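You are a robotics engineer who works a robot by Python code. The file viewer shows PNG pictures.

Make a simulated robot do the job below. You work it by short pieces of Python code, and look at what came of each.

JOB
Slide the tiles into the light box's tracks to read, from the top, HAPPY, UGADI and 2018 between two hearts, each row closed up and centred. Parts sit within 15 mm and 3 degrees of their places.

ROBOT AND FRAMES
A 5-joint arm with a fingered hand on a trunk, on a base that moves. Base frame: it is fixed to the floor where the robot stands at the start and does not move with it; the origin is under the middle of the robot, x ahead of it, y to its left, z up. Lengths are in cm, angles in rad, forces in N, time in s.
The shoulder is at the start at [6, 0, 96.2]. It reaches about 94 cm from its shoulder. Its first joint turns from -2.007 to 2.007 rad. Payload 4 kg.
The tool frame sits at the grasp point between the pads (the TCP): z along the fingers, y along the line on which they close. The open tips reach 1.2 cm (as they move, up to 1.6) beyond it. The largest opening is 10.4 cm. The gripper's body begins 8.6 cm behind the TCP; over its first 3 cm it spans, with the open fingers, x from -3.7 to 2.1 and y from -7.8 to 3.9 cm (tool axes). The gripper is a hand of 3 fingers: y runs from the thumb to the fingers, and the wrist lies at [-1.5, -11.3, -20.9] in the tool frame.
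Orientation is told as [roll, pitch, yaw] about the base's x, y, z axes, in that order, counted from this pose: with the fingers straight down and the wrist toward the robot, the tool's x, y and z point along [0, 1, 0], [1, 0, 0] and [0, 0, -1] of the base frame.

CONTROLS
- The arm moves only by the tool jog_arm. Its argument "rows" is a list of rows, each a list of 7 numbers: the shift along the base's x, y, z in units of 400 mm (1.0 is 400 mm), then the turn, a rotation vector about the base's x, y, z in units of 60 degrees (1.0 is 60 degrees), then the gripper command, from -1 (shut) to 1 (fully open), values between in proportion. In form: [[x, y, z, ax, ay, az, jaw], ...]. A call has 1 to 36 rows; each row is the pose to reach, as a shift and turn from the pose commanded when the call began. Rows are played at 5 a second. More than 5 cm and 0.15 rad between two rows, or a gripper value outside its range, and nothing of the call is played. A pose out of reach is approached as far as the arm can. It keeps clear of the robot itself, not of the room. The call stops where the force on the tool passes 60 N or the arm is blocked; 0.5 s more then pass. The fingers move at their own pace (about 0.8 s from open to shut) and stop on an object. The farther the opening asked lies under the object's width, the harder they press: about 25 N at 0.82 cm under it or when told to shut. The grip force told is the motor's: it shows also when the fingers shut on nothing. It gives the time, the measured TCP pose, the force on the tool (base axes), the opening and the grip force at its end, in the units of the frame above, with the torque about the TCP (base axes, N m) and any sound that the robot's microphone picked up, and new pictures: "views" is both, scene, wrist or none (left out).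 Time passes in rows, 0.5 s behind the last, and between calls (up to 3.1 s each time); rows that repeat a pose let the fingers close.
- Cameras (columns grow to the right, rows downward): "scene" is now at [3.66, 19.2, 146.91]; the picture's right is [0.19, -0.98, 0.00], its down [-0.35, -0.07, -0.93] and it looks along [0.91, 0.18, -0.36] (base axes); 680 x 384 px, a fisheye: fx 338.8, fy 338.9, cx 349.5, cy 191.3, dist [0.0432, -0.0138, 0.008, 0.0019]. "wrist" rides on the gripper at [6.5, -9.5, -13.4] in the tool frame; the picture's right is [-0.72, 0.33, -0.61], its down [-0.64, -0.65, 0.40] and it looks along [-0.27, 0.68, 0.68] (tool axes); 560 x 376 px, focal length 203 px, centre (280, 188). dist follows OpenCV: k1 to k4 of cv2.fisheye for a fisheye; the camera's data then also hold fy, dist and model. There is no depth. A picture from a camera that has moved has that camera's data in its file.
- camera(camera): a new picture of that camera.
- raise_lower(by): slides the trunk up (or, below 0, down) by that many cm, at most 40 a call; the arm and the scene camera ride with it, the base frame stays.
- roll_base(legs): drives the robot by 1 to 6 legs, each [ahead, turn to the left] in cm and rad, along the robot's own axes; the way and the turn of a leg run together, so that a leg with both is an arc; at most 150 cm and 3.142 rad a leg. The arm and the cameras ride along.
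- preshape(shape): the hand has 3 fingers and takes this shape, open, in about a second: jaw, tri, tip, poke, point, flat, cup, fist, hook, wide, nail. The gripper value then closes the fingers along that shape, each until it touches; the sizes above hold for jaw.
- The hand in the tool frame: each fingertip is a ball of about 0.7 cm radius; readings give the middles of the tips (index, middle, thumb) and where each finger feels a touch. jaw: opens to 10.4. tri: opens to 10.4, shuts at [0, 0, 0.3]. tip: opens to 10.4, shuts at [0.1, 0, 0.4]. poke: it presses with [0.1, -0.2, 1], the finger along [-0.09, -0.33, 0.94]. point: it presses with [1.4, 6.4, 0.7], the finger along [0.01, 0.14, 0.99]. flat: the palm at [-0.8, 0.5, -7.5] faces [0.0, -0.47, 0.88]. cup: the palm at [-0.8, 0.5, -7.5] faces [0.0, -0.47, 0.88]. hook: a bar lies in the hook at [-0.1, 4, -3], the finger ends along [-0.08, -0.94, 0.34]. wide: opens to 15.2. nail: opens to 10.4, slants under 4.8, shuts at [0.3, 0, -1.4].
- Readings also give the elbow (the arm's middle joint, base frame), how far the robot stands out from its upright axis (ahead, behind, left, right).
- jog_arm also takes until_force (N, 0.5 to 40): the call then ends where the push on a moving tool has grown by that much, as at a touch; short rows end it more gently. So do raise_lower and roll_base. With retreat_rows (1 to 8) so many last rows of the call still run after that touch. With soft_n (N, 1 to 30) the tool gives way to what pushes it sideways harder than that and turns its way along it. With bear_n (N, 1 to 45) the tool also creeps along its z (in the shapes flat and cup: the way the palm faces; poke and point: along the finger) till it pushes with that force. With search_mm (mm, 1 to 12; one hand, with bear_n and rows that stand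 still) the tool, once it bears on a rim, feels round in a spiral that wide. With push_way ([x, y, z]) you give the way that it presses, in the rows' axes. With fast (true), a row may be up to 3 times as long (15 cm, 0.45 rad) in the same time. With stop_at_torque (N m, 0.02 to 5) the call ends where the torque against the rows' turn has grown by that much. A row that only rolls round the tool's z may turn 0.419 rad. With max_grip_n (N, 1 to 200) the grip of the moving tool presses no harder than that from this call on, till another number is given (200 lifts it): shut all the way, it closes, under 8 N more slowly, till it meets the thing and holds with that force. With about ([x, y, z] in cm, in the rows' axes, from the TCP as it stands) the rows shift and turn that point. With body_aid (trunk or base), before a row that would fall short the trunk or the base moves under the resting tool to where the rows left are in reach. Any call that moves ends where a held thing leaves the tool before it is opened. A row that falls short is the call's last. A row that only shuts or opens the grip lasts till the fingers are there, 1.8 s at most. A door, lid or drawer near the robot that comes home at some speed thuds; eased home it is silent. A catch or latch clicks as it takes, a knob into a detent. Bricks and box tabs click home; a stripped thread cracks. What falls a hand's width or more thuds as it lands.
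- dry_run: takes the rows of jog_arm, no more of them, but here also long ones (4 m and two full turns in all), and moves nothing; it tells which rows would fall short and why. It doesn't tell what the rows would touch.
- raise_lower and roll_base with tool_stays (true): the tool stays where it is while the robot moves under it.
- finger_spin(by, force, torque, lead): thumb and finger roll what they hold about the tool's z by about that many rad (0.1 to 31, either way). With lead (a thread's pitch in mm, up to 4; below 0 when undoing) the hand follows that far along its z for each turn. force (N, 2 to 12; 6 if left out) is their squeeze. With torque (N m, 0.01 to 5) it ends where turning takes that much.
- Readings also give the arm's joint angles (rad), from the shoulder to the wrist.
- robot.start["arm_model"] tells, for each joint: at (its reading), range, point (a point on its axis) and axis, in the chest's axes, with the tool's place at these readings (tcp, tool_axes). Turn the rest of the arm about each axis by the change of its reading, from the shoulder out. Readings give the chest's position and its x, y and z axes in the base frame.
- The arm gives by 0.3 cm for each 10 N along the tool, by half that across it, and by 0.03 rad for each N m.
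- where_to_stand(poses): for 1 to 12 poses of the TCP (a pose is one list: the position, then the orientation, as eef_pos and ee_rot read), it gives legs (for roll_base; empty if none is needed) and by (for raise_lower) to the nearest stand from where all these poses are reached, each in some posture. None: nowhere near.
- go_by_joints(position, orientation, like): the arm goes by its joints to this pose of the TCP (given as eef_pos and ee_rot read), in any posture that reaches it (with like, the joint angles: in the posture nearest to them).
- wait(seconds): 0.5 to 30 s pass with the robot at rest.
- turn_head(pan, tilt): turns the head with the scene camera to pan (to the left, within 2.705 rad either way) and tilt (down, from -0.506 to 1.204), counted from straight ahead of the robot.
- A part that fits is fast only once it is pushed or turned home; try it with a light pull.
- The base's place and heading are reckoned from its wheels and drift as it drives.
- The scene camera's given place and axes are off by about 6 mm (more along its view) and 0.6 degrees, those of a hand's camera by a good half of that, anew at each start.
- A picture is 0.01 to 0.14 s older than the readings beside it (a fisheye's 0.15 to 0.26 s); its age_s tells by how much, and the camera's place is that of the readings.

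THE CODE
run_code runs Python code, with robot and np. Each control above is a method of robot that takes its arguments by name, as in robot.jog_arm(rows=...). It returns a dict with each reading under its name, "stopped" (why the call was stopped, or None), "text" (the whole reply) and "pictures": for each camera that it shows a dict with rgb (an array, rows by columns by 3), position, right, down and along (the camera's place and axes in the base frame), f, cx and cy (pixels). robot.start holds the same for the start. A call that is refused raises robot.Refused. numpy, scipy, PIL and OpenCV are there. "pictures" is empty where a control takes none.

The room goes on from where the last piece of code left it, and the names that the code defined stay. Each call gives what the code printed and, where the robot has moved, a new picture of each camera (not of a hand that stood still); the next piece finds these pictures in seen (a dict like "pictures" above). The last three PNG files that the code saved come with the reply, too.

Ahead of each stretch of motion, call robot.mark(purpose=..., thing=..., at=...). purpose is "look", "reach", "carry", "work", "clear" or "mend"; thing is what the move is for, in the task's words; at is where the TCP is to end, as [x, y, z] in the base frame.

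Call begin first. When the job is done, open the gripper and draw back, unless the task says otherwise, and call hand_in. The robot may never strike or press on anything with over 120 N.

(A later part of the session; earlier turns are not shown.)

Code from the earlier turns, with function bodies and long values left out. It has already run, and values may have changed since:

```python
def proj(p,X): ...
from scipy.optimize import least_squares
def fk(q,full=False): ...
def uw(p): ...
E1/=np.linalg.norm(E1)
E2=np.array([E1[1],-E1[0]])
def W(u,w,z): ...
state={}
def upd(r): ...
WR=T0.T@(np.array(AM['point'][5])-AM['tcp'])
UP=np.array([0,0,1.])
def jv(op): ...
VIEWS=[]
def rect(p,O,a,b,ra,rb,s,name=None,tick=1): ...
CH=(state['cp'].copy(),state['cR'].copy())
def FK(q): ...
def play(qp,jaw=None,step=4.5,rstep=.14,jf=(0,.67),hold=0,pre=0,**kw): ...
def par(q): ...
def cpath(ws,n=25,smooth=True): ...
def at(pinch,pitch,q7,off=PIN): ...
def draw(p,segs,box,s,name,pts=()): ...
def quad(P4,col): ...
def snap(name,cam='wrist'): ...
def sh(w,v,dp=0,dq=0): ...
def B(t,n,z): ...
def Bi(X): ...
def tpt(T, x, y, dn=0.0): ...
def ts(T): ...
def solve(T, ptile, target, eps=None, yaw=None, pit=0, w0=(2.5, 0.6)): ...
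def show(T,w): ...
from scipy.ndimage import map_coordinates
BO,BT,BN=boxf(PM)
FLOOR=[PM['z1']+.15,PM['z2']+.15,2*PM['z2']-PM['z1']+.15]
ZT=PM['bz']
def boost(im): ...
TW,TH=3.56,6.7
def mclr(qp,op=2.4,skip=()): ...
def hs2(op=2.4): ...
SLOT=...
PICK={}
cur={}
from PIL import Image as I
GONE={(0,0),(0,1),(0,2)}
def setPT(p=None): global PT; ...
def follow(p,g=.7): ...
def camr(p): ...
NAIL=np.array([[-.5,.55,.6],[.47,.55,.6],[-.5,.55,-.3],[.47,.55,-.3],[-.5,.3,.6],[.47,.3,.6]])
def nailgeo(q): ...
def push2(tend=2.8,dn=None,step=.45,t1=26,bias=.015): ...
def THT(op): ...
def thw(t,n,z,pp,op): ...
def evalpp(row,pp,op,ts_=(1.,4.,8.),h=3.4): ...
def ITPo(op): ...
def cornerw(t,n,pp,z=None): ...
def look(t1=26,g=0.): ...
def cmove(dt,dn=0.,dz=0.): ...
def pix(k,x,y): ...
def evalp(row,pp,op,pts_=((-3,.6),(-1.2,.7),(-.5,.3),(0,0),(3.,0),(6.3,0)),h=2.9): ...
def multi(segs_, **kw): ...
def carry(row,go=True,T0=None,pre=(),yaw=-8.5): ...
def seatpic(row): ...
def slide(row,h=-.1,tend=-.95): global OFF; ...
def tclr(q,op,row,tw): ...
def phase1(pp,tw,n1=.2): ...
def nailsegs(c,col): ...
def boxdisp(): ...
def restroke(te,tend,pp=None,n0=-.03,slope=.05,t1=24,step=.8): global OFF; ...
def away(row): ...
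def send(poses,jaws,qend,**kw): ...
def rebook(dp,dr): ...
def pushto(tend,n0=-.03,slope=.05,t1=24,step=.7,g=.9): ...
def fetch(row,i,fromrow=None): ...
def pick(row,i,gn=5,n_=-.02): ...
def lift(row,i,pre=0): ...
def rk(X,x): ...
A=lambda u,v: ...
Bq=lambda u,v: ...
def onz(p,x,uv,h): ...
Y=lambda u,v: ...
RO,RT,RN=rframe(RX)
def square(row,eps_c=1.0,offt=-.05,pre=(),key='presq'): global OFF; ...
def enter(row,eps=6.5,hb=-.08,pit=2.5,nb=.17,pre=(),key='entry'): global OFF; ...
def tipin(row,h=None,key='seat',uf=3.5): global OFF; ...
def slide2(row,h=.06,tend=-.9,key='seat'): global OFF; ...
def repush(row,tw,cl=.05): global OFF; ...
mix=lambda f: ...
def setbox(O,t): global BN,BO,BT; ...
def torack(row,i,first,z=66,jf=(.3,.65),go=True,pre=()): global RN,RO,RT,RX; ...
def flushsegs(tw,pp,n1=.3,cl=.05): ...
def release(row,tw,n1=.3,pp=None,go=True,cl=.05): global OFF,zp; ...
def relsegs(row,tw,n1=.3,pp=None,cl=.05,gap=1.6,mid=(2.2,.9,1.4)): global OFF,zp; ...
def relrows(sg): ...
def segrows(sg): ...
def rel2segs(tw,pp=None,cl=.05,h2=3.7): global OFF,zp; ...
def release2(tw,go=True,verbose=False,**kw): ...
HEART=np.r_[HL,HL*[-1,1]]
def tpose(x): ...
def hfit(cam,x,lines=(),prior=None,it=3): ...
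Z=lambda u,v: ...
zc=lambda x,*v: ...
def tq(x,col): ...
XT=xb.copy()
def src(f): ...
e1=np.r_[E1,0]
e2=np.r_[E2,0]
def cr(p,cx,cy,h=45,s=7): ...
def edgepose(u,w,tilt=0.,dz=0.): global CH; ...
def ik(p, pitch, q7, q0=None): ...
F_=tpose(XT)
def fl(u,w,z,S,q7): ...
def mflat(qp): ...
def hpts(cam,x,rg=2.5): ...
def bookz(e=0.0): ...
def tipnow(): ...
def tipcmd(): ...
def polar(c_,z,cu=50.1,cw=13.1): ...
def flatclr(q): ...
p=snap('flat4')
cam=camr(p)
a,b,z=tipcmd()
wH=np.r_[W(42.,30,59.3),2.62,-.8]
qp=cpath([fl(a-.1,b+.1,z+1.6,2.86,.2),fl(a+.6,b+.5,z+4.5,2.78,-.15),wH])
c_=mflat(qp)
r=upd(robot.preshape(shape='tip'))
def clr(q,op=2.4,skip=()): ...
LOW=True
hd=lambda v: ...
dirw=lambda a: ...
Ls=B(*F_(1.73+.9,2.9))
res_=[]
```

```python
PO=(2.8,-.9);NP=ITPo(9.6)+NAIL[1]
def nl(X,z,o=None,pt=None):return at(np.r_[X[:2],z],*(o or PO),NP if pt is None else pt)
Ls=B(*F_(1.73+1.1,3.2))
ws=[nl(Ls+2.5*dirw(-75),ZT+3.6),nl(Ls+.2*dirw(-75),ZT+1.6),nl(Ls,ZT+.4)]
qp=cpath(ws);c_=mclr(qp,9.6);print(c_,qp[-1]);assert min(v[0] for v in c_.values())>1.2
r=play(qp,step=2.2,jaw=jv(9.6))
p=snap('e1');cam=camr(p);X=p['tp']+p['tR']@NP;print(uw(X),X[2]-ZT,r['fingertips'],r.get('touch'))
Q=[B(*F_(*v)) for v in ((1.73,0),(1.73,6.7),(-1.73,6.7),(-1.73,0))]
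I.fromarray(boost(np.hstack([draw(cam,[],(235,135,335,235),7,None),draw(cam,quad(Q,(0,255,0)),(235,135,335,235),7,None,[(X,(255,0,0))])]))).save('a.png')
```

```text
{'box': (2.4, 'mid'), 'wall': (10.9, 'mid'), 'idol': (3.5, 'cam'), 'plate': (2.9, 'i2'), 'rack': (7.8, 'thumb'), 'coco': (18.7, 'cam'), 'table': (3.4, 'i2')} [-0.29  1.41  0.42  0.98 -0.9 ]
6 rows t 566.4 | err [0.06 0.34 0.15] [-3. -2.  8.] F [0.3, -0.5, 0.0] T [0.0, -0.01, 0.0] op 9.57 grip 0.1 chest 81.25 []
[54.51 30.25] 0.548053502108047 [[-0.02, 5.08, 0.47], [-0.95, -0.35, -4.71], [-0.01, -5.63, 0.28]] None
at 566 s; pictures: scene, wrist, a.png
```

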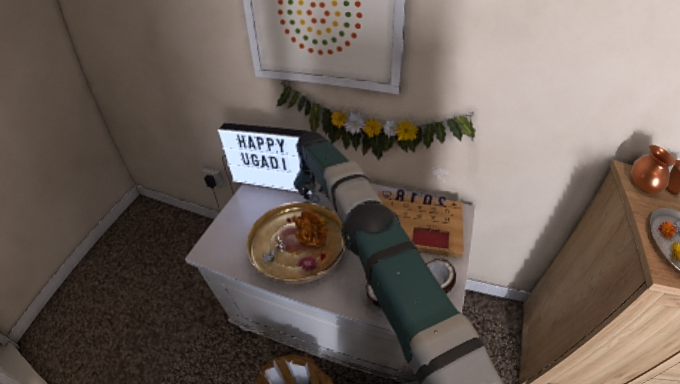

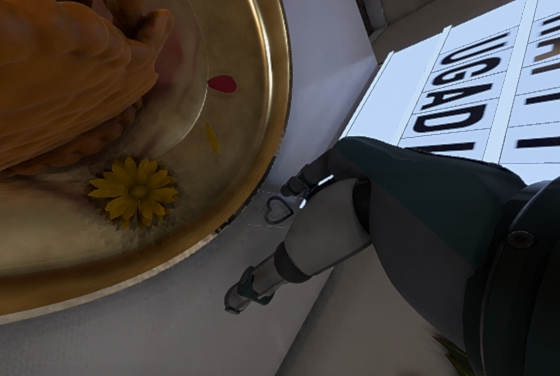

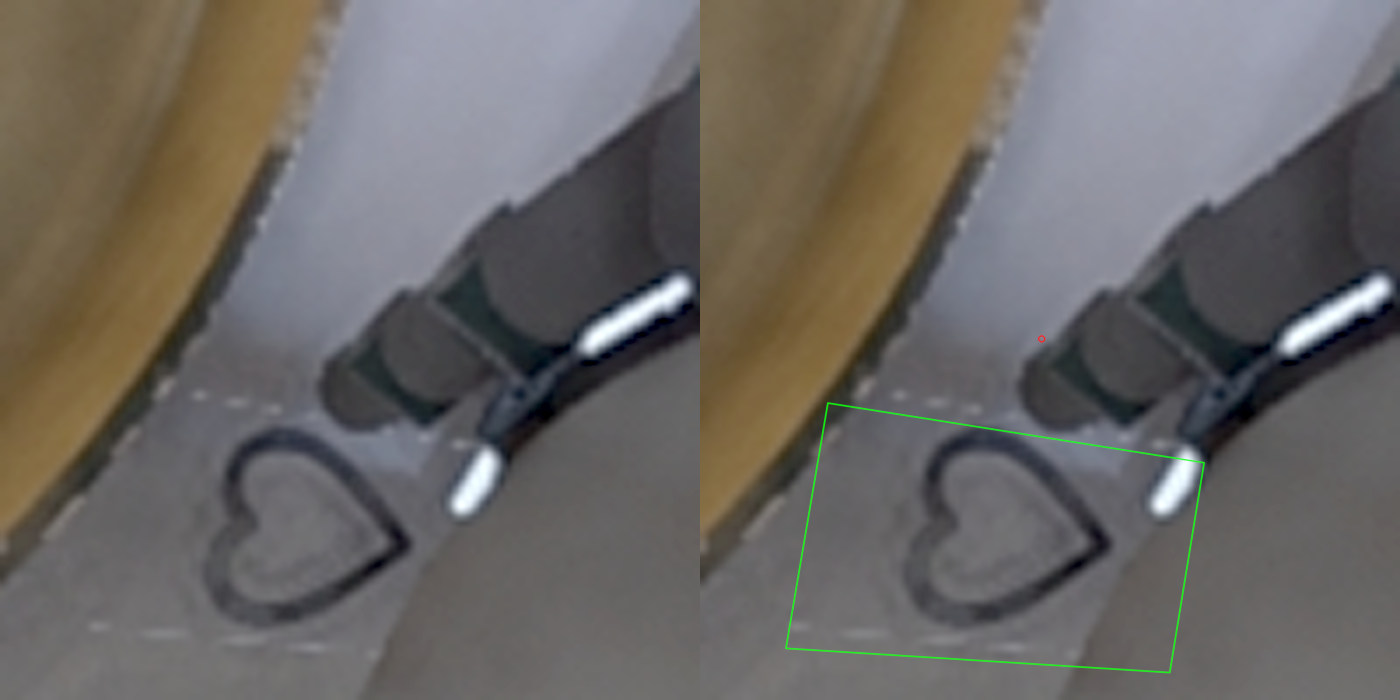

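```python
def hfit1(cam,x,flat=True,rgs=(4,3,2.2,2.2),verbose=True):
    # heart pose from one picture; z, pitch and roll stay as given
    x=np.array(x,float)
    for rg in rgs:
        D=hpts(cam,x,rg)
        def f(v):
            y=x.copy();y[[0,1,3]]=v;F=tpose(y);return [(proj(cam,B(*F(*h_)))[0]-u)@nn/.25 for h_,u,nn in D]
        o=least_squares(f,x[[0,1,3]],loss='cauchy');x[[0,1,3]]=o.x
    if verbose:print('heart cost %.1f n %d'%(o.cost,len(D)),'centre',uw(B(*x[:3])),'heading %.1f'%hd(B(*tpose(x)(0,4))-B(*tpose(x)(0,3))))
    return x
def hview(cam,x,pts=(),h=50,s=7):
    u,v=proj(cam,B(*x[:3]))[0].astype(int);F=tpose(x);Q=[B(*F(*v_)) for v_ in ((1.73,0),(1.73,6.7),(-1.73,6.7),(-1.73,0))];bx=(u-h,v-h,u+h,v+h)
    I.fromarray(boost(np.hstack([draw(cam,[],bx,s,None),draw(cam,quad(Q,(0,255,0)),bx,s,None,[(B(*F(*h_)),(255,255,0)) for h_ in HEART[::3]]+[(X,(255,0,0)) for X in pts])]))).save('a.png')
def tilexy(x,X):
    F=tpose(x);O=F(0,0);d=Bi(X)-O;return np.array([d@(F(1,0)-O),d@(F(0,1)-O)])
p=snap('e1');cam=camr(p);XT1=hfit1(cam,XT)
b1_,b2_=[p['tp']+p['tR']@np.array([0,y,.4]) for y in (5.08,5.47)]
print(tilexy(XT1,b1_),tilexy(XT1,b2_),b2_[2]-ZT,'nail',tilexy(XT1,p['tp']+p['tR']@NP))
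hview(cam,XT1,[b1_,b2_])
```

```text
heart cost 12.0 n 36 centre [52.15 32.05] heading 31.2
[2.31 3.06] [2.59 3.26] 1.4075712233660695 nail [2.95 3.05]
at 566 s; pictures: a.png
```

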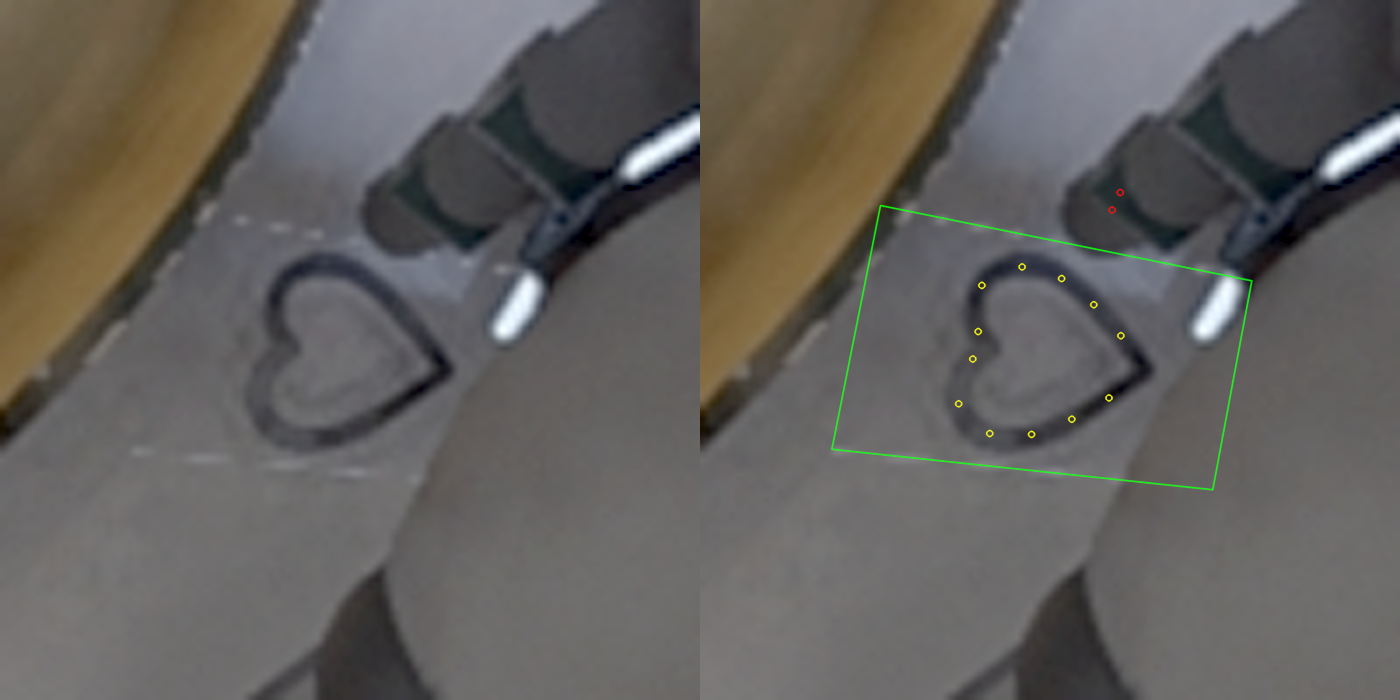

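```python
w=par(state['qc']);d1=dirw(31.2);dp=dirw(-65)
sg=[dict(ws=[sh(w,.2*d1+.12*dirw(121)-.45*UP)],step=.25,hold=3),dict(ws=[sh(w,.2*d1+6.*dp-.5*UP)],step=.45)]
qs,n_=multi(sg,dry=True);c_=mclr(qs,9.6);print(n_,c_);assert min(v[0] for v in c_.values())>1.2
robot.mark(purpose='mend',thing='fallen heart tile: push it off the rail into the open',at=[float(x) for x in FK(qs[-1])[0]])
r=multi(sg,bear_n=2.5,push_way=[0,0,-1]);print(r['fingertips'])
p=snap('e2');cam=camr(p);X=p['tp']+p['tR']@(p['tips'][0]+NAIL[1]);print('nail',uw(X),X[2]-ZT)
im=rect(cam,W(0,0,ZT+.05),-e1,e2,(-58,-40),(25,41),50,'a.png',1);I.fromarray(boost(np.array(I.open('a.png')))).save('a.png')
```

```text
24 {'box': (1.9, 'mid'), 'wall': (8.9, 'p2'), 'idol': (3.1, 'cam'), 'plate': (2.9, 'i2'), 'rack': (6.7, 'thumb'), 'coco': (21.0, 'cam'), 'table': (2.8, 'i2')}
24 rows t 571.7 | err [0.11 0.15 0.15] [-2. -3.  5.] F [-0.1, 0.1, 1.0] T [0.05, -0.01, 0.0] op 9.03 grip 0.0 chest 81.24 ['touch: [[0.34, 5.39, 1.09], -, -]']
[[0.02, 4.76, 0.41], [-0.95, -0.35, -4.71], [-0.01, -5.63, 0.28]]
nail [48.39 33.43] 0.3057320568485409
at 572 s; pictures: scene, wrist, a.png
```

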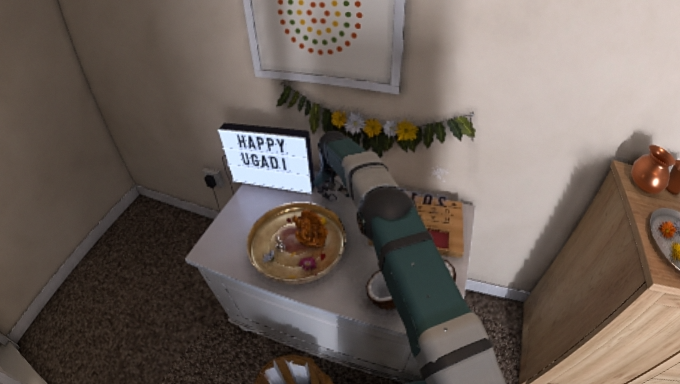

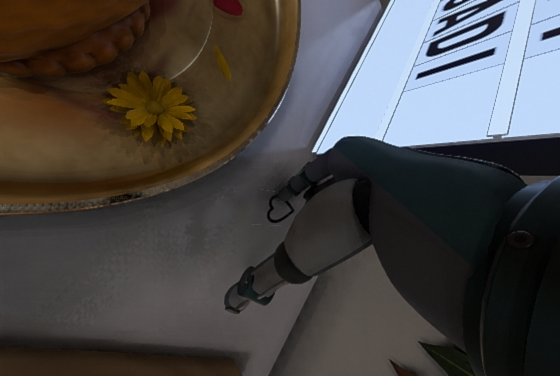

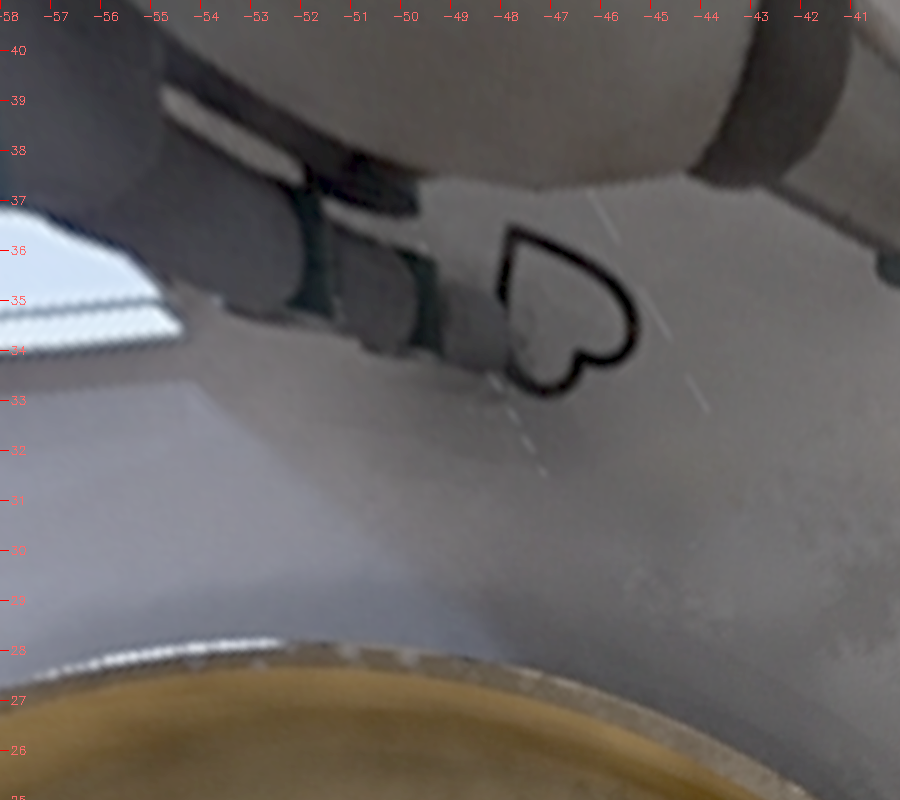

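```python
XF=np.r_[Bi(W(46.9,34.9,ZT+.2)),np.radians(27-5.15),0,0];XF=hfit1(cam,XF)
print('nail in tile',tilexy(XF,X));hview(cam,XF,[X])
def rtclr(q,op):
    p,R=FK(q);o=[]
    for nm,(c_,r_) in hs2(op).items():
        Y=p+R@np.array(c_)-RO
        for i in range(6):
            if (2,i) in GONE:continue
            o.append((round(float(np.linalg.norm(np.maximum(np.abs([Y@RT-SLOT[2][i][1],Y@RN-17.12,Y[2]-2.4])-[1.73,.1,2.5],0))-r_),1),nm,i))
    return min(o)
w=par(state['qc']);qp=cpath([sh(w,5.5*dirw(-70))]);print(mclr(qp,9.6),min(rtclr(q,9.6) for q in qp))
```

```text
heart cost 9.1 n 35 centre [46.93 34.85] heading 28.9
nail in tile [1.96 2.81]
{'box': (3.2, 'palm'), 'wall': (6.7, 'p2'), 'idol': (4.3, 'cam'), 'plate': (4.4, 'i3'), 'rack': (2.2, 'thumb'), 'coco': (19.1, 'cam'), 'table': (2.8, 'i2')} (3.1, 'thumb', 5)
at 572 s; pictures: a.png
```

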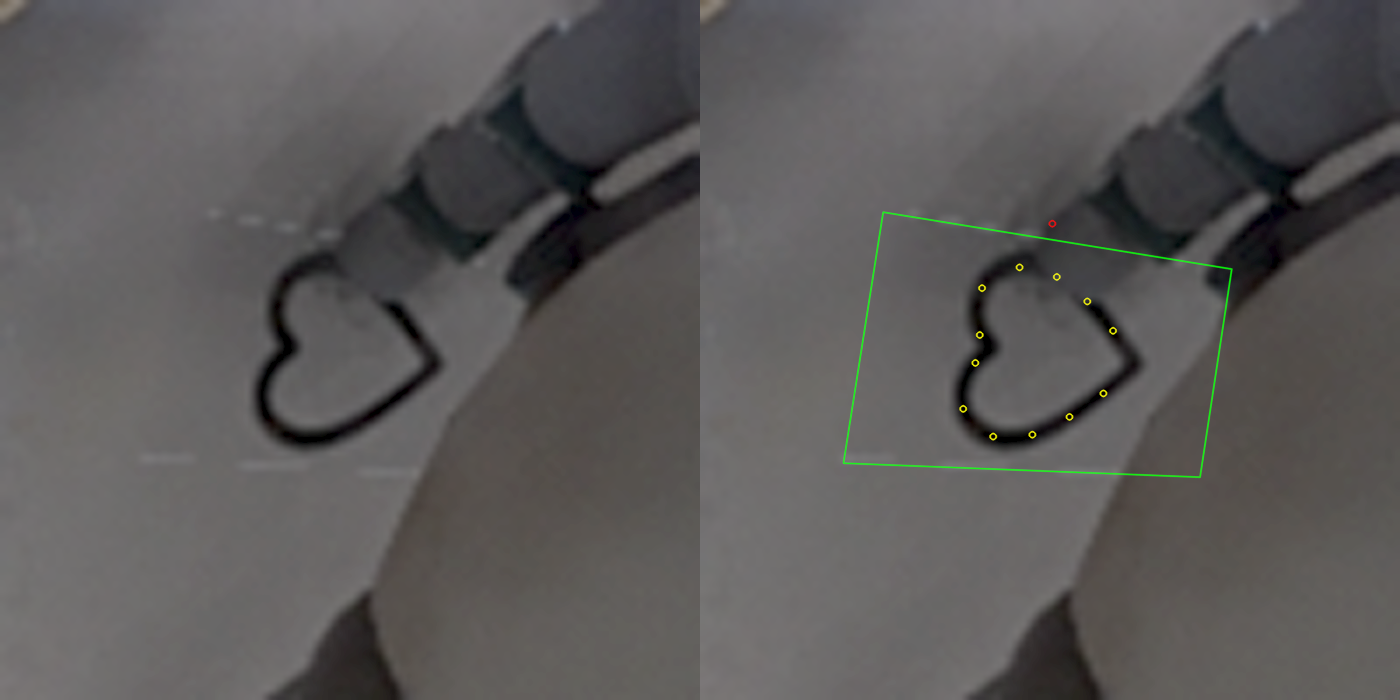

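```python
qp=cpath([sh(w,5.3*dirw(-69))])
robot.mark(purpose='mend',thing='fallen heart tile: push it in line with the lane',at=[float(x) for x in FK(qp[-1])[0]])
r=play(qp,step=.55,bear_n=2.,push_way=[0,0,-1]);print(r['fingertips'])
p=snap('e3');cam=camr(p);X=p['tp']+p['tR']@(p['tips'][0]+NAIL[1]);print('nail',uw(X),X[2]-ZT)
im=rect(cam,W(0,0,ZT+.2),-e1,e2,(-50,-30),(26,44),45,'a.png',1);I.fromarray(boost(np.array(I.open('a.png')))).save('b.png')
def hsearch(cam,c0,h0,z=ZT+.2,dh=(-20,-10,0,10,20),dd=(-.7,0,.7)):
    g=cam['rgb'].astype(float).mean(2);from scipy.ndimage import gaussian_filter
    g=gaussian_filter(g,.7)-gaussian_filter(g,3.);best=None;bh=hd(BN)
    for a_ in np.arange(min(dh),max(dh)+1,4):
        for du in np.arange(min(dd),max(dd)+.01,.15):
            for dw in np.arange(min(dd),max(dd)+.01,.15):
                x=np.r_[Bi(W(c0[0]+du,c0[1]+dw,z)),np.radians(h0+a_-bh),0,0];F=tpose(x)
                O=F(0,0);P3=O+np.outer(HA[:,0],F(1,0)-O)+np.outer(HA[:,1],F(0,1)-O);uv=proj(cam,BO+P3@np.stack([BT,BN,UP]))
                s_=np.clip(map_coordinates(g,uv.T[::-1],order=1),-12,12).mean()
                if best is None or s_<best[0]:best=(s_,x)
    print('score %.1f'%best[0]);return hfit1(cam,best[1],rgs=(2.5,2.2))
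HA=np.array(HEART)
XF=hsearch(cam,uw(B(*XF[:3])+5.3*dirw(-69)),35,dh=(-24,24),dd=(-1.2,1.2));hview(cam,XF,[X])
```

```text
13 rows t 575.1 | err [0.04 0.09 0.09] [-4. -5. 12.] F [-2.0, 0.1, 2.2] T [0.07, -0.07, -0.01] op 9.56 grip 0.0 chest 81.25 ['touch: [[0.3, 6.01, 0.79], -, -]']
[[-0.04, 5.26, 0.38], [-0.95, -0.35, -4.71], [-0.01, -5.63, 0.28]]
nail [43.76 35.79] 0.09278626832873016
score -12.0
heart cost 7.9 n 36 centre [42.06 37.17] heading 30.4
at 575 s; pictures: scene, wrist, b.png, a.png
```

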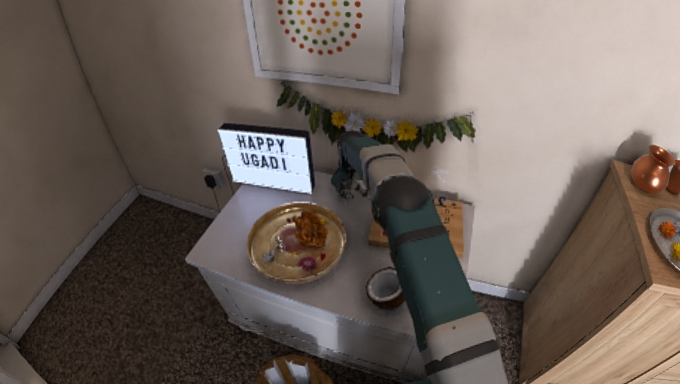

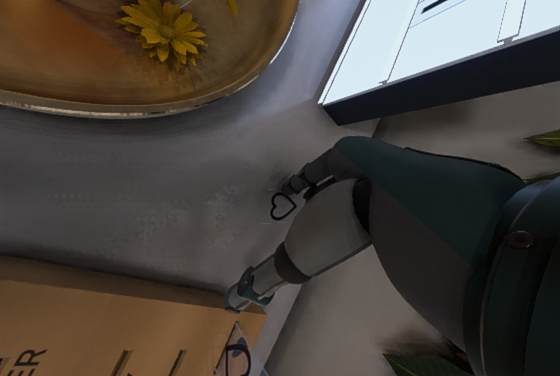

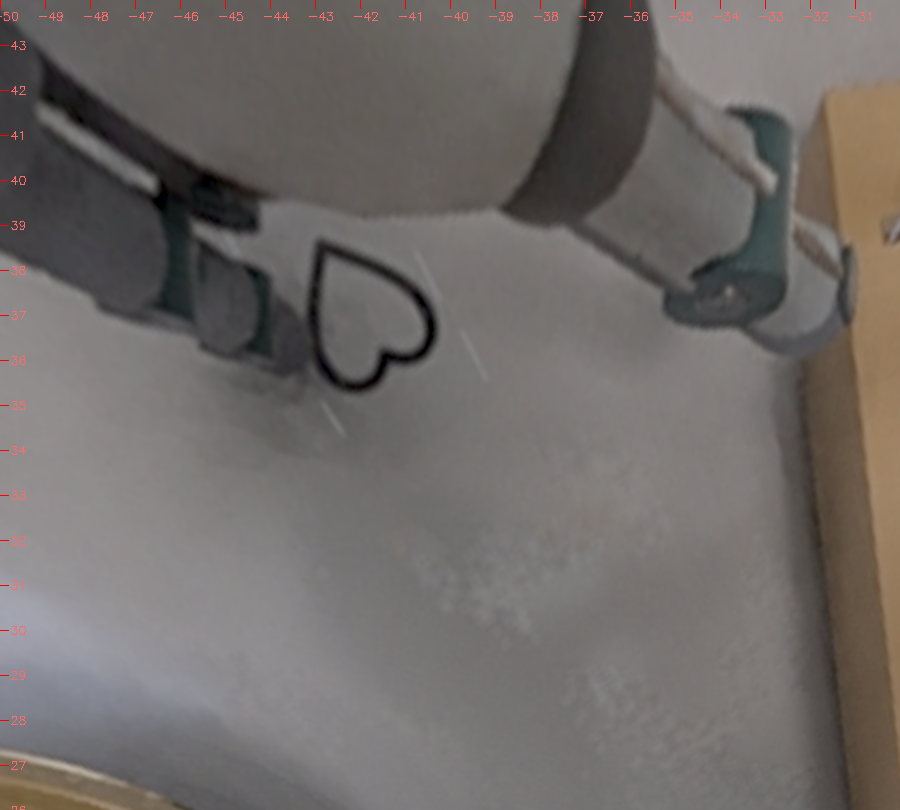

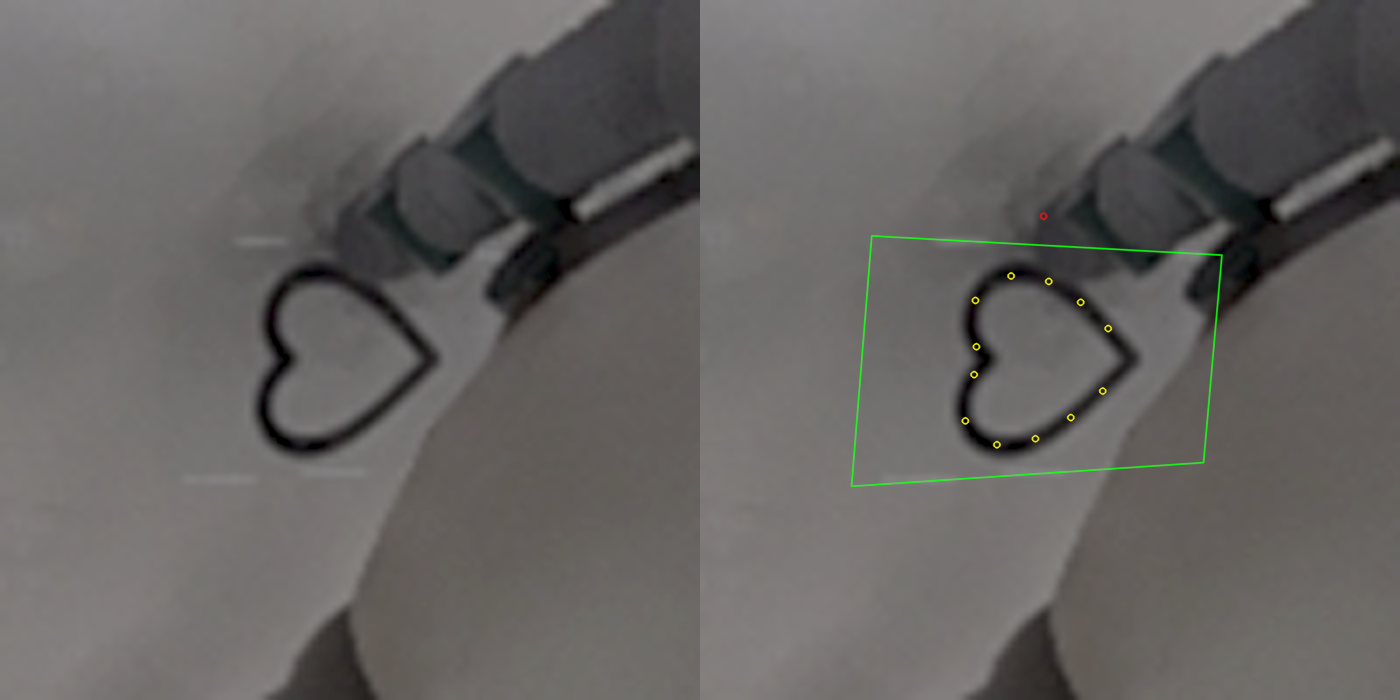

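```python
def straddle(X,heading,z,gy=0.):
    # hand with y along the heading and both tips level
    def f(v):
        R=FK(ik(np.r_[X[:2],z],*v)[0])[1];return [np.radians(hd(R[:,1])-heading),-R[2,1]-gy]
    v=least_squares(f,(2.5,0.)).x;return at(np.r_[X[:2],z-1.05],*v,np.array([0,0,1.05]))
e_=state['p']-FK(state['qc'])[0];rebook([0.03,0.07,.1],[0,0,0])
XC=B(*XF[:3]);wS=straddle(XC,30.4,ZT+1.7);w=par(state['qc']);print(wS,w)
qp=cpath([sh(w,1.0*UP+.3*dirw(110)),np.r_[(w[:2]+wS[:2])/2,ZT+3.8,2.62,-.4],sh(wS,1.0*UP),wS]);c_=mclr(qp,8.);print(c_,min(rtclr(q,9.6) for q in qp))
print('lowest tip',min(min((FK(q)[0]+FK(q)[1]@np.array([0,y,.35]))[2] for y in (5.4,-5.6))-ZT for q in qp[20:80]))
assert min(v[0] for v in c_.values())>1.
robot.mark(purpose='mend',thing='fallen heart tile: take it by its short edges',at=[float(x) for x in wS[:3]-.35*UP])
r=play(qp,step=2.2,jaw=jv(6.6),jf=(.25,.7));print(r['fingertips'])
p=snap('e4');cam=camr(p);XF=hfit1(cam,XF)
pts_=[p['tp']+p['tR']@p['tips'][i] for i in (0,2)];print([np.r_[tilexy(XF,x),x[2]-ZT].round(2) for x in pts_]);hview(cam,XF,pts_,h=60,s=6)
```

```text
left [-0. -0.  0.] [ 0.3  -0.06  0.1 ]
[135.25   1.27  52.49   2.5    0.  ] [131.31   0.75  54.18   2.8   -0.9 ]
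{'box': (6.7, 'palm'), 'wall': (2.2, 'palm'), 'idol': (5.8, 'cam'), 'plate': (6.8, 'i3'), 'rack': (2.6, 'thumb'), 'coco': (19.2, 'fore'), 'table': (2.9, 'i2')} (3.2, 'thumb', 5)
lowest tip 1.850327854938456
11 rows t 577.8 | err [-0.07  0.08 -0.17] [-4.  3.  8.] F [-0.1, 0.3, 1.2] T [0.04, 0.03, 0.01] op 6.55 grip 0.1 chest 81.25 []
[[0.01, 3.83, 0.39], [-0.97, -0.46, -4.78], [0.08, -4.04, 0.32]]
heart cost 11.5 n 36 centre [42.06 37.09] heading 30.1
[array([0.08, 7.17, 1.13]), array([ 0.05, -0.7 ,  1.21])]
at 578 s; pictures: scene, wrist, a.png
```

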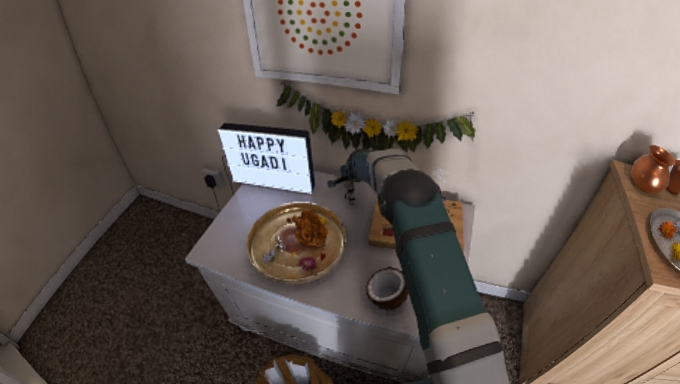

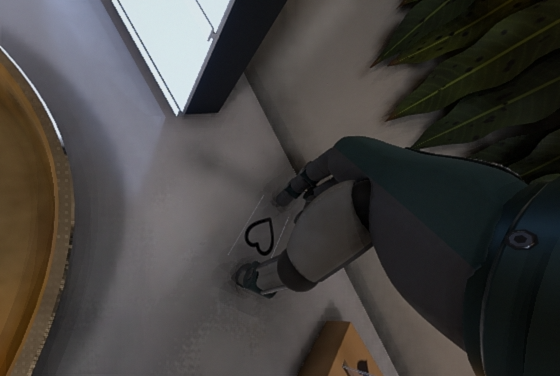

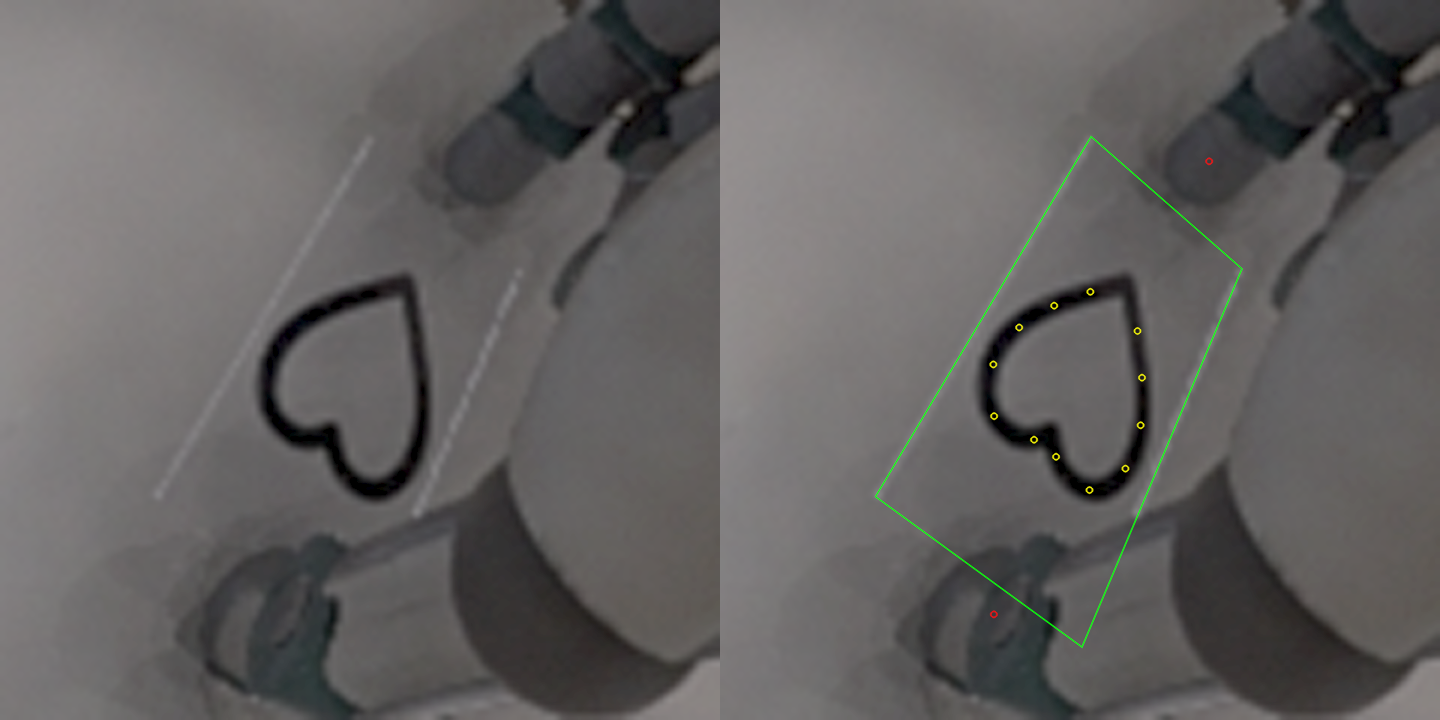

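```python
w=par(state['qc']);wD=sh(w,-.2*UP+.1*dirw(30.4));qD=ik(wD[:3],*wD[3:])[0]
r=send([FK(qD)]*4,[jv(6.6)]*4,qD,bear_n=3.,push_way=[0,0,-1],max_grip_n=3);print(r['fingertips'],state['p'][2]-ZT)
t=r.get('touch')
if t and t[0] and t[2]:
    r=send([FK(qD)]*5,[jv(x) for x in (6.,5.4,4.8,4.2,4.0)],qD,bear_n=3.,push_way=[0,0,-1],max_grip_n=3);print(r['fingertips'],state['p'][2]-ZT)
p=snap('e5');cam=camr(p);XF=hfit1(cam,XF)
pts_=[p['tp']+p['tR']@p['tips'][i] for i in (0,2)];print([np.r_[tilexy(XF,x),x[2]-ZT].round(2) for x in pts_]);hview(cam,XF,pts_,h=60,s=6)
t=r.get('touch');print([None if x is None else (np.array(x)-r['fingertips'][i]).round(2).tolist() for i,x in enumerate(t or [])])
```

```text
4 rows t 579.1 | err [-0.02  0.13 -0.14] [-5. -1.  8.] F [-0.2, -0.7, 2.8] T [0.05, -0.04, 0.01] op 6.43 grip 1.3 chest 81.25 ['mean force: [-0.09, -0.36, 3.6]', 'touch: [[0.29, 4.11, 1.21], -, [0.47, -4.4, 1.18]]']
[[0.01, 3.83, 0.39], [-0.94, -0.38, -5.07], [-0.07, -3.84, 0.3]] 1.353546385893594
5 rows t 580.6 | err [-0.02  0.14 -0.1 ] [-4.  1.  8.] F [-0.3, 0.1, 4.2] T [-0.01, -0.03, 0.0] op 4.8 grip 3.4 chest 81.25 ['mean force: [0.14, 0.09, 3.45]', 'touch: [[0.26, 3.29, 1.2], -, [0.17, -3.45, 1.21]]']
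[[0.04, 3.07, 0.39], [-0.9, -0.42, -5.26], [0.04, -3.19, 0.31]] 1.3935463858935933
heart cost 13.3 n 36 centre [42.21 37.2 ] heading 29.7
[array([0.11, 6.39, 1.  ]), array([-0.01,  0.13,  1.08])]
[[0.22, 0.22, 0.81], None, [0.13, -0.26, 0.9]]
at 581 s; pictures: scene, wrist, a.png
```

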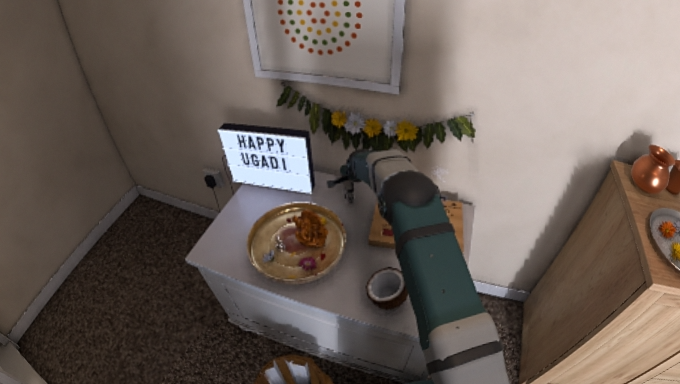

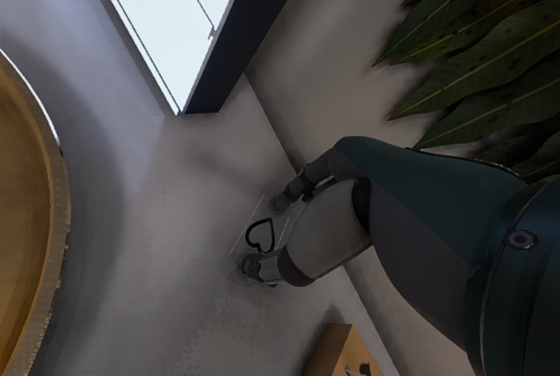

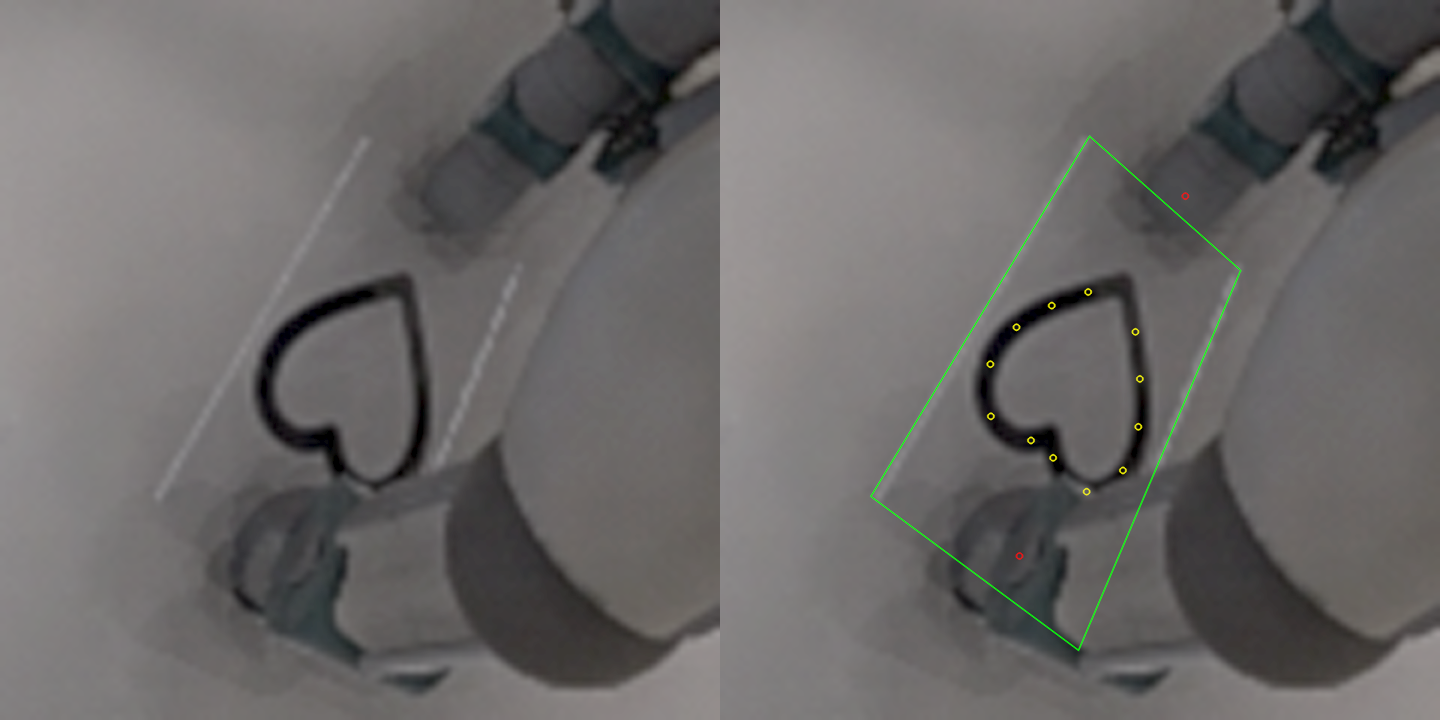

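```python
print({k:(np.round(v[2],0).tolist(),np.round(v[1][3:],2).tolist()) for k,v in PICK.items()})
print(ts(cur['T']),ts(cur['Ts']),cur['phi0'])
x_=np.r_[np.radians([4.7,4,15]),2.9,1.1]
for ph in (5,15,25,34):
    x_[2]=np.radians(ph);setPT();w_=solve(x_,tpt(x_,0,TH),(-1.1,1.2,FLOOR[2]+2.3),yaw=-8.5);show(x_,w_);print('   ',w_[3:],clr(ik(w_[:3],*w_[3:])[0],.2))
# lane
rc=RO+26.9*RT;print('rack corner',uw(rc))
im=rect(camr(VIEWS[174]),W(0,0,ZT),-e1,e2,(-48,-18),(-6,32),24,'a.png',2);I.fromarray(boost(np.array(I.open('a.png')))).save('a.png')
```

```text
{(0, 0): ([18.0, 18.0, -1.0, 5.0], [3.47, -2.9]), (0, 1): ([17.0, 17.0, 1.0, 6.0], [3.5, -2.85]), (0, 2): ([20.0, 20.0, -0.0, 7.0], [3.45, -2.75]), (0, 3): ([21.0, 21.0, 1.0, 8.0], [3.45, -2.7]), (0, 4): ([17.0, 16.0, 4.0, 7.0], [3.52, -2.79]), (1, 0): ([24.0, 24.0, -4.0, 4.0], [3.38, -2.95]), (1, 1): ([23.0, 23.0, -2.0, 4.0], [3.4, -2.91]), (1, 2): ([23.0, 22.0, 3.0, 2.0], [3.4, -2.95]), (1, 3): ([23.0, 23.0, -1.0, 6.0], [3.4, -2.79]), (1, 4): ([22.0, 22.0, -1.0, 7.0], [3.42, -2.75]), (2, 0): ([33.0, 31.0, -7.0, 4.0], [3.24, -2.95]), (2, 1): ([31.0, 30.0, -4.0, 3.0], [3.26, -2.95]), (2, 2): ([29.0, 28.0, -4.0, 4.0], [3.3, -2.87]), (2, 3): ([31.0, 30.0, -2.0, 3.0], [3.26, -2.87]), (2, 4): ([28.0, 28.0, 4.0, 1.0], [3.3, -2.91]), (2, 5): ([32.0, 32.0, 1.0, 2.0], [3.24, -2.79])}
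ax 7.6 az 5.9 phi 34.1 a 2.98 b 1.04 ax 8.1 az 5.6 phi 33.7 a 2.92 b 1.15 3.7243954894796336
q [-0.15  1.07  1.21  0.03  0.96] e 0.01 eps,yaw,pit [32.8 -8.5  0. ] pinch [-6.54  0.78 56.9 ] TL [-4.72  1.21 59.38] BL [-1.1   1.21 53.75] BR [-4.01  0.69 51.87]
    [2.32 0.96] {'box': (5.6, 'thumb'), 'wall': (3.7, 'palm'), 'idol': (8.9, 'p3'), 'plate': (7.1, 't2'), 'rack': (10.7, 'palm'), 'coco': (18.6, 'fore'), 'table': (7.0, 'i2')}
q [-0.15  1.06  1.24 -0.02  0.99] e 0.01 eps,yaw,pit [24.9 -8.5  0. ] pinch [-6.05  0.78 57.62] TL [-3.91  1.21 59.83] BL [-1.1   1.21 53.75] BR [-4.24  0.69 52.29]
    [2.28 0.99] {'box': (5.1, 'thumb'), 'wall': (3.7, 'i3'), 'idol': (8.6, 'p3'), 'plate': (7.3, 't2'), 'rack': (11.2, 'palm'), 'coco': (18.5, 'fore'), 'table': (7.7, 'i2')}
q [-0.16  1.05  1.26 -0.06  1.01] e 0.01 eps,yaw,pit [16.9 -8.5  0. ] pinch [-5.47  0.78 58.27] TL [-3.05  1.21 60.16] BL [-1.1   1.21 53.75] BR [-4.41  0.69 52.74]
    [2.25 1.01] {'box': (4.5, 'thumb'), 'wall': (3.6, 'i3'), 'idol': (8.3, 'p3'), 'plate': (7.5, 't1'), 'rack': (11.7, 'palm'), 'coco': (18.4, 'fore'), 'table': (8.3, 'i2')}
q [-0.17  1.05  1.27 -0.11  1.03] e 0.01 eps,yaw,pit [ 9.7 -8.5  0. ] pinch [-4.87  0.78 58.78] TL [-2.23  1.21 60.35] BL [-1.1   1.21 53.75] BR [-4.51  0.69 53.16]
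    [2.21 1.03] {'box': (3.9, 'thumb'), 'wall': (3.5, 'i3'), 'idol': (7.9, 'p3'), 'plate': (7.7, 't1'), 'rack': (12.2, 'palm'), 'coco': (18.1, 'wr'), 'table': (8.8, 'i2')}
rack corner [30.34 19.61]
at 581 s; pictures: a.png
```

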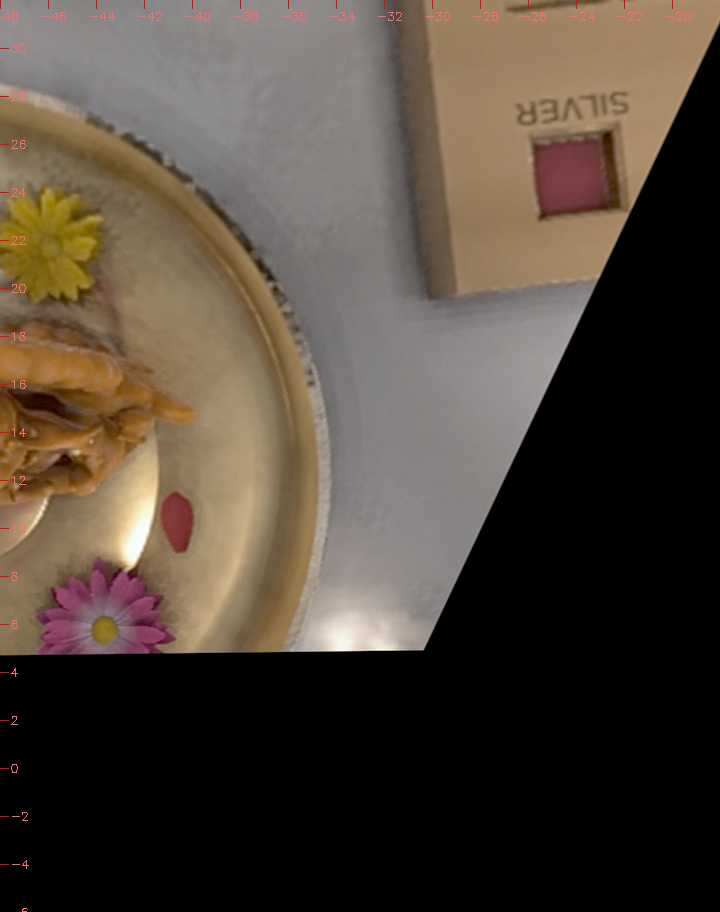

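```python
TB=np.array([0,-.08,1.17])   # middle of the tile between the nails
def cage(u,w_,heading,z):
    def f(v):
        R=FK(ik(W(u,w_,z+1.1),*v)[0])[1];return [np.radians(hd(R[:,1])-heading),-R[2,1]]
    v=least_squares(f,(2.5,0.)).x;R=FK(ik(W(u,w_,z+1.1),*v)[0])[1];gx=abs(R[2,0])
    return at(W(u,w_,z+.45*gx),*v,TB)
def tilegap(q):
    P_,R=FK(q);c=P_+R@TB;y=R[:,1]*[1,1,0];y/=np.linalg.norm(y);x=np.cross(UP,y);o=[9,9,9]
    for a in (-1.73,1.73):
        for b in np.linspace(-3.35,3.35,9):
            X=c+a*x+b*y;d=X-RO;u_,w_=uw(X)
            o=np.minimum(o,[np.linalg.norm(np.maximum(np.abs([d@RT-13.45,d@RN-10])-[13.45,10],0)),np.hypot(u_-49.5,w_-12.8)-14.1,np.hypot(u_-20.5,w_-6)-5.5])
    return o
P_,R=FK(state['qc']);c0=P_+R@TB;zc=c0[2];print(uw(c0),zc-ZT,uw(state['p']+state['R']@TB))
ws=[cage(37.3,28.5,27,zc),cage(33.2,19.3,21,zc),cage(31.9,12,22,zc),cage(32.2,6,26,zc)]
qp=cpath(ws)
for q in qp[::10]:
    P_,R=FK(q);c_=clr(q,4.8);print(uw(P_+R@TB).round(1),'%.0f'%hd(R[:,1]),par(q)[3:].round(2),'gx %.2f'%-R[2,0],'tile',tilegap(q).round(1),{k:v for k,v in c_.items() if v[0]<2.5})
```

```text
[42.08 37.21] 0.3243960565795234 [42.16 37.1 ]
[42.1 37.2] 30 [2.5 0. ] gx -0.00 tile [6.7 7.9 9. ] {}
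[40.1 33.8] 29 [2.5  0.03] gx -0.02 tile [5.2 5.6 9. ] {}
[38.2 30.3] 28 [2.49 0.06] gx -0.04 tile [3.8 3.7 9. ] {}
[36.4 26.7] 26 [2.49 0.11] gx -0.06 tile [2.5 2.4 9. ] {}
[34.7 23. ] 23 [2.49 0.17] gx -0.10 tile [1.3 1.8 9. ] {'rack': (1.8, 't1')}
[33.2 19.3] 21 [2.48 0.23] gx -0.14 tile [1.1 1.7 9. ] {'rack': (2.1, 'mid')}
[32.5 16.4] 21 [2.48 0.25] gx -0.15 tile [1.4 1.4 6.6] {'rack': (1.9, 'mid')}
[32.  13.5] 21 [2.48 0.27] gx -0.16 tile [2.7 0.9 4.5] {'plate': (2.0, 'i2'), 'coco': (1.8, 't3')}
[31.9 10.8] 22 [2.48 0.27] gx -0.17 tile [5.2 0.7 3.3] {'plate': (1.5, 'i2'), 'coco': (1.1, 't3')}
[31.9  8.4] 24 [2.48 0.28] gx -0.17 tile [7.5 0.7 3. ] {'plate': (1.2, 'i2'), 'coco': (1.1, 't3')}
[32.2  6. ] 26 [2.48 0.28] gx -0.17 tile [9.  0.9 3.5] {'plate': (1.0, 'i2'), 'coco': (1.6, 't3')}
at 581 s; pictures: none, as the robot has not moved
```

```python
def heartnow(name,hd0=None,c0=None):
    global XF
    p=snap(name);cam=camr(p);cur[name]=p
    XF=hsearch(cam,uw(p['tp']+p['tR']@TB) if c0 is None else c0,hd(p['tR'][:,1]) if hd0 is None else hd0,dh=(-8,8),dd=(-.6,.6))
    pts_=[p['tp']+p['tR']@p['tips'][i] for i in (0,2)];print('tips in tile',[np.r_[tilexy(XF,x),x[2]-ZT].round(2) for x in pts_],'hand heading %.1f'%hd(p['tR'][:,1]));hview(cam,XF,pts_,h=60,s=6);return p
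robot.mark(purpose='mend',thing="fallen heart tile: slide it to the cabinet's front edge",at=[float(x) for x in cage(30.5,-2.6,20,zc)[:3]])
r=play(cpath([cage(37.3,28.5,27,zc)]),step=1.3,bear_n=2.5,push_way=[0,0,-1],max_grip_n=2.5)
p=heartnow('e6')
```

```text
10 rows t 583.1 | err [0.47 0.   0.02] [-10.  -4.  11.] F [-0.7, 0.2, 0.8] T [-0.02, -0.06, 0.03] op 3.83 grip 2.9 chest 81.24 ['touch: [[0.23, 2.57, 1.15], -, -]', 'stopped in row 10: the held thing left the tool; the commanded pose is now the measured one']
score -1.4
heart cost 24.0 n 22 centre [38.11 28.28] heading 33.9
tips in tile [array([-0.98,  6.05,  1.14]), array([-0.51,  1.03,  1.25])] hand heading 27.6
at 583 s; pictures: scene, wrist, a.png
```

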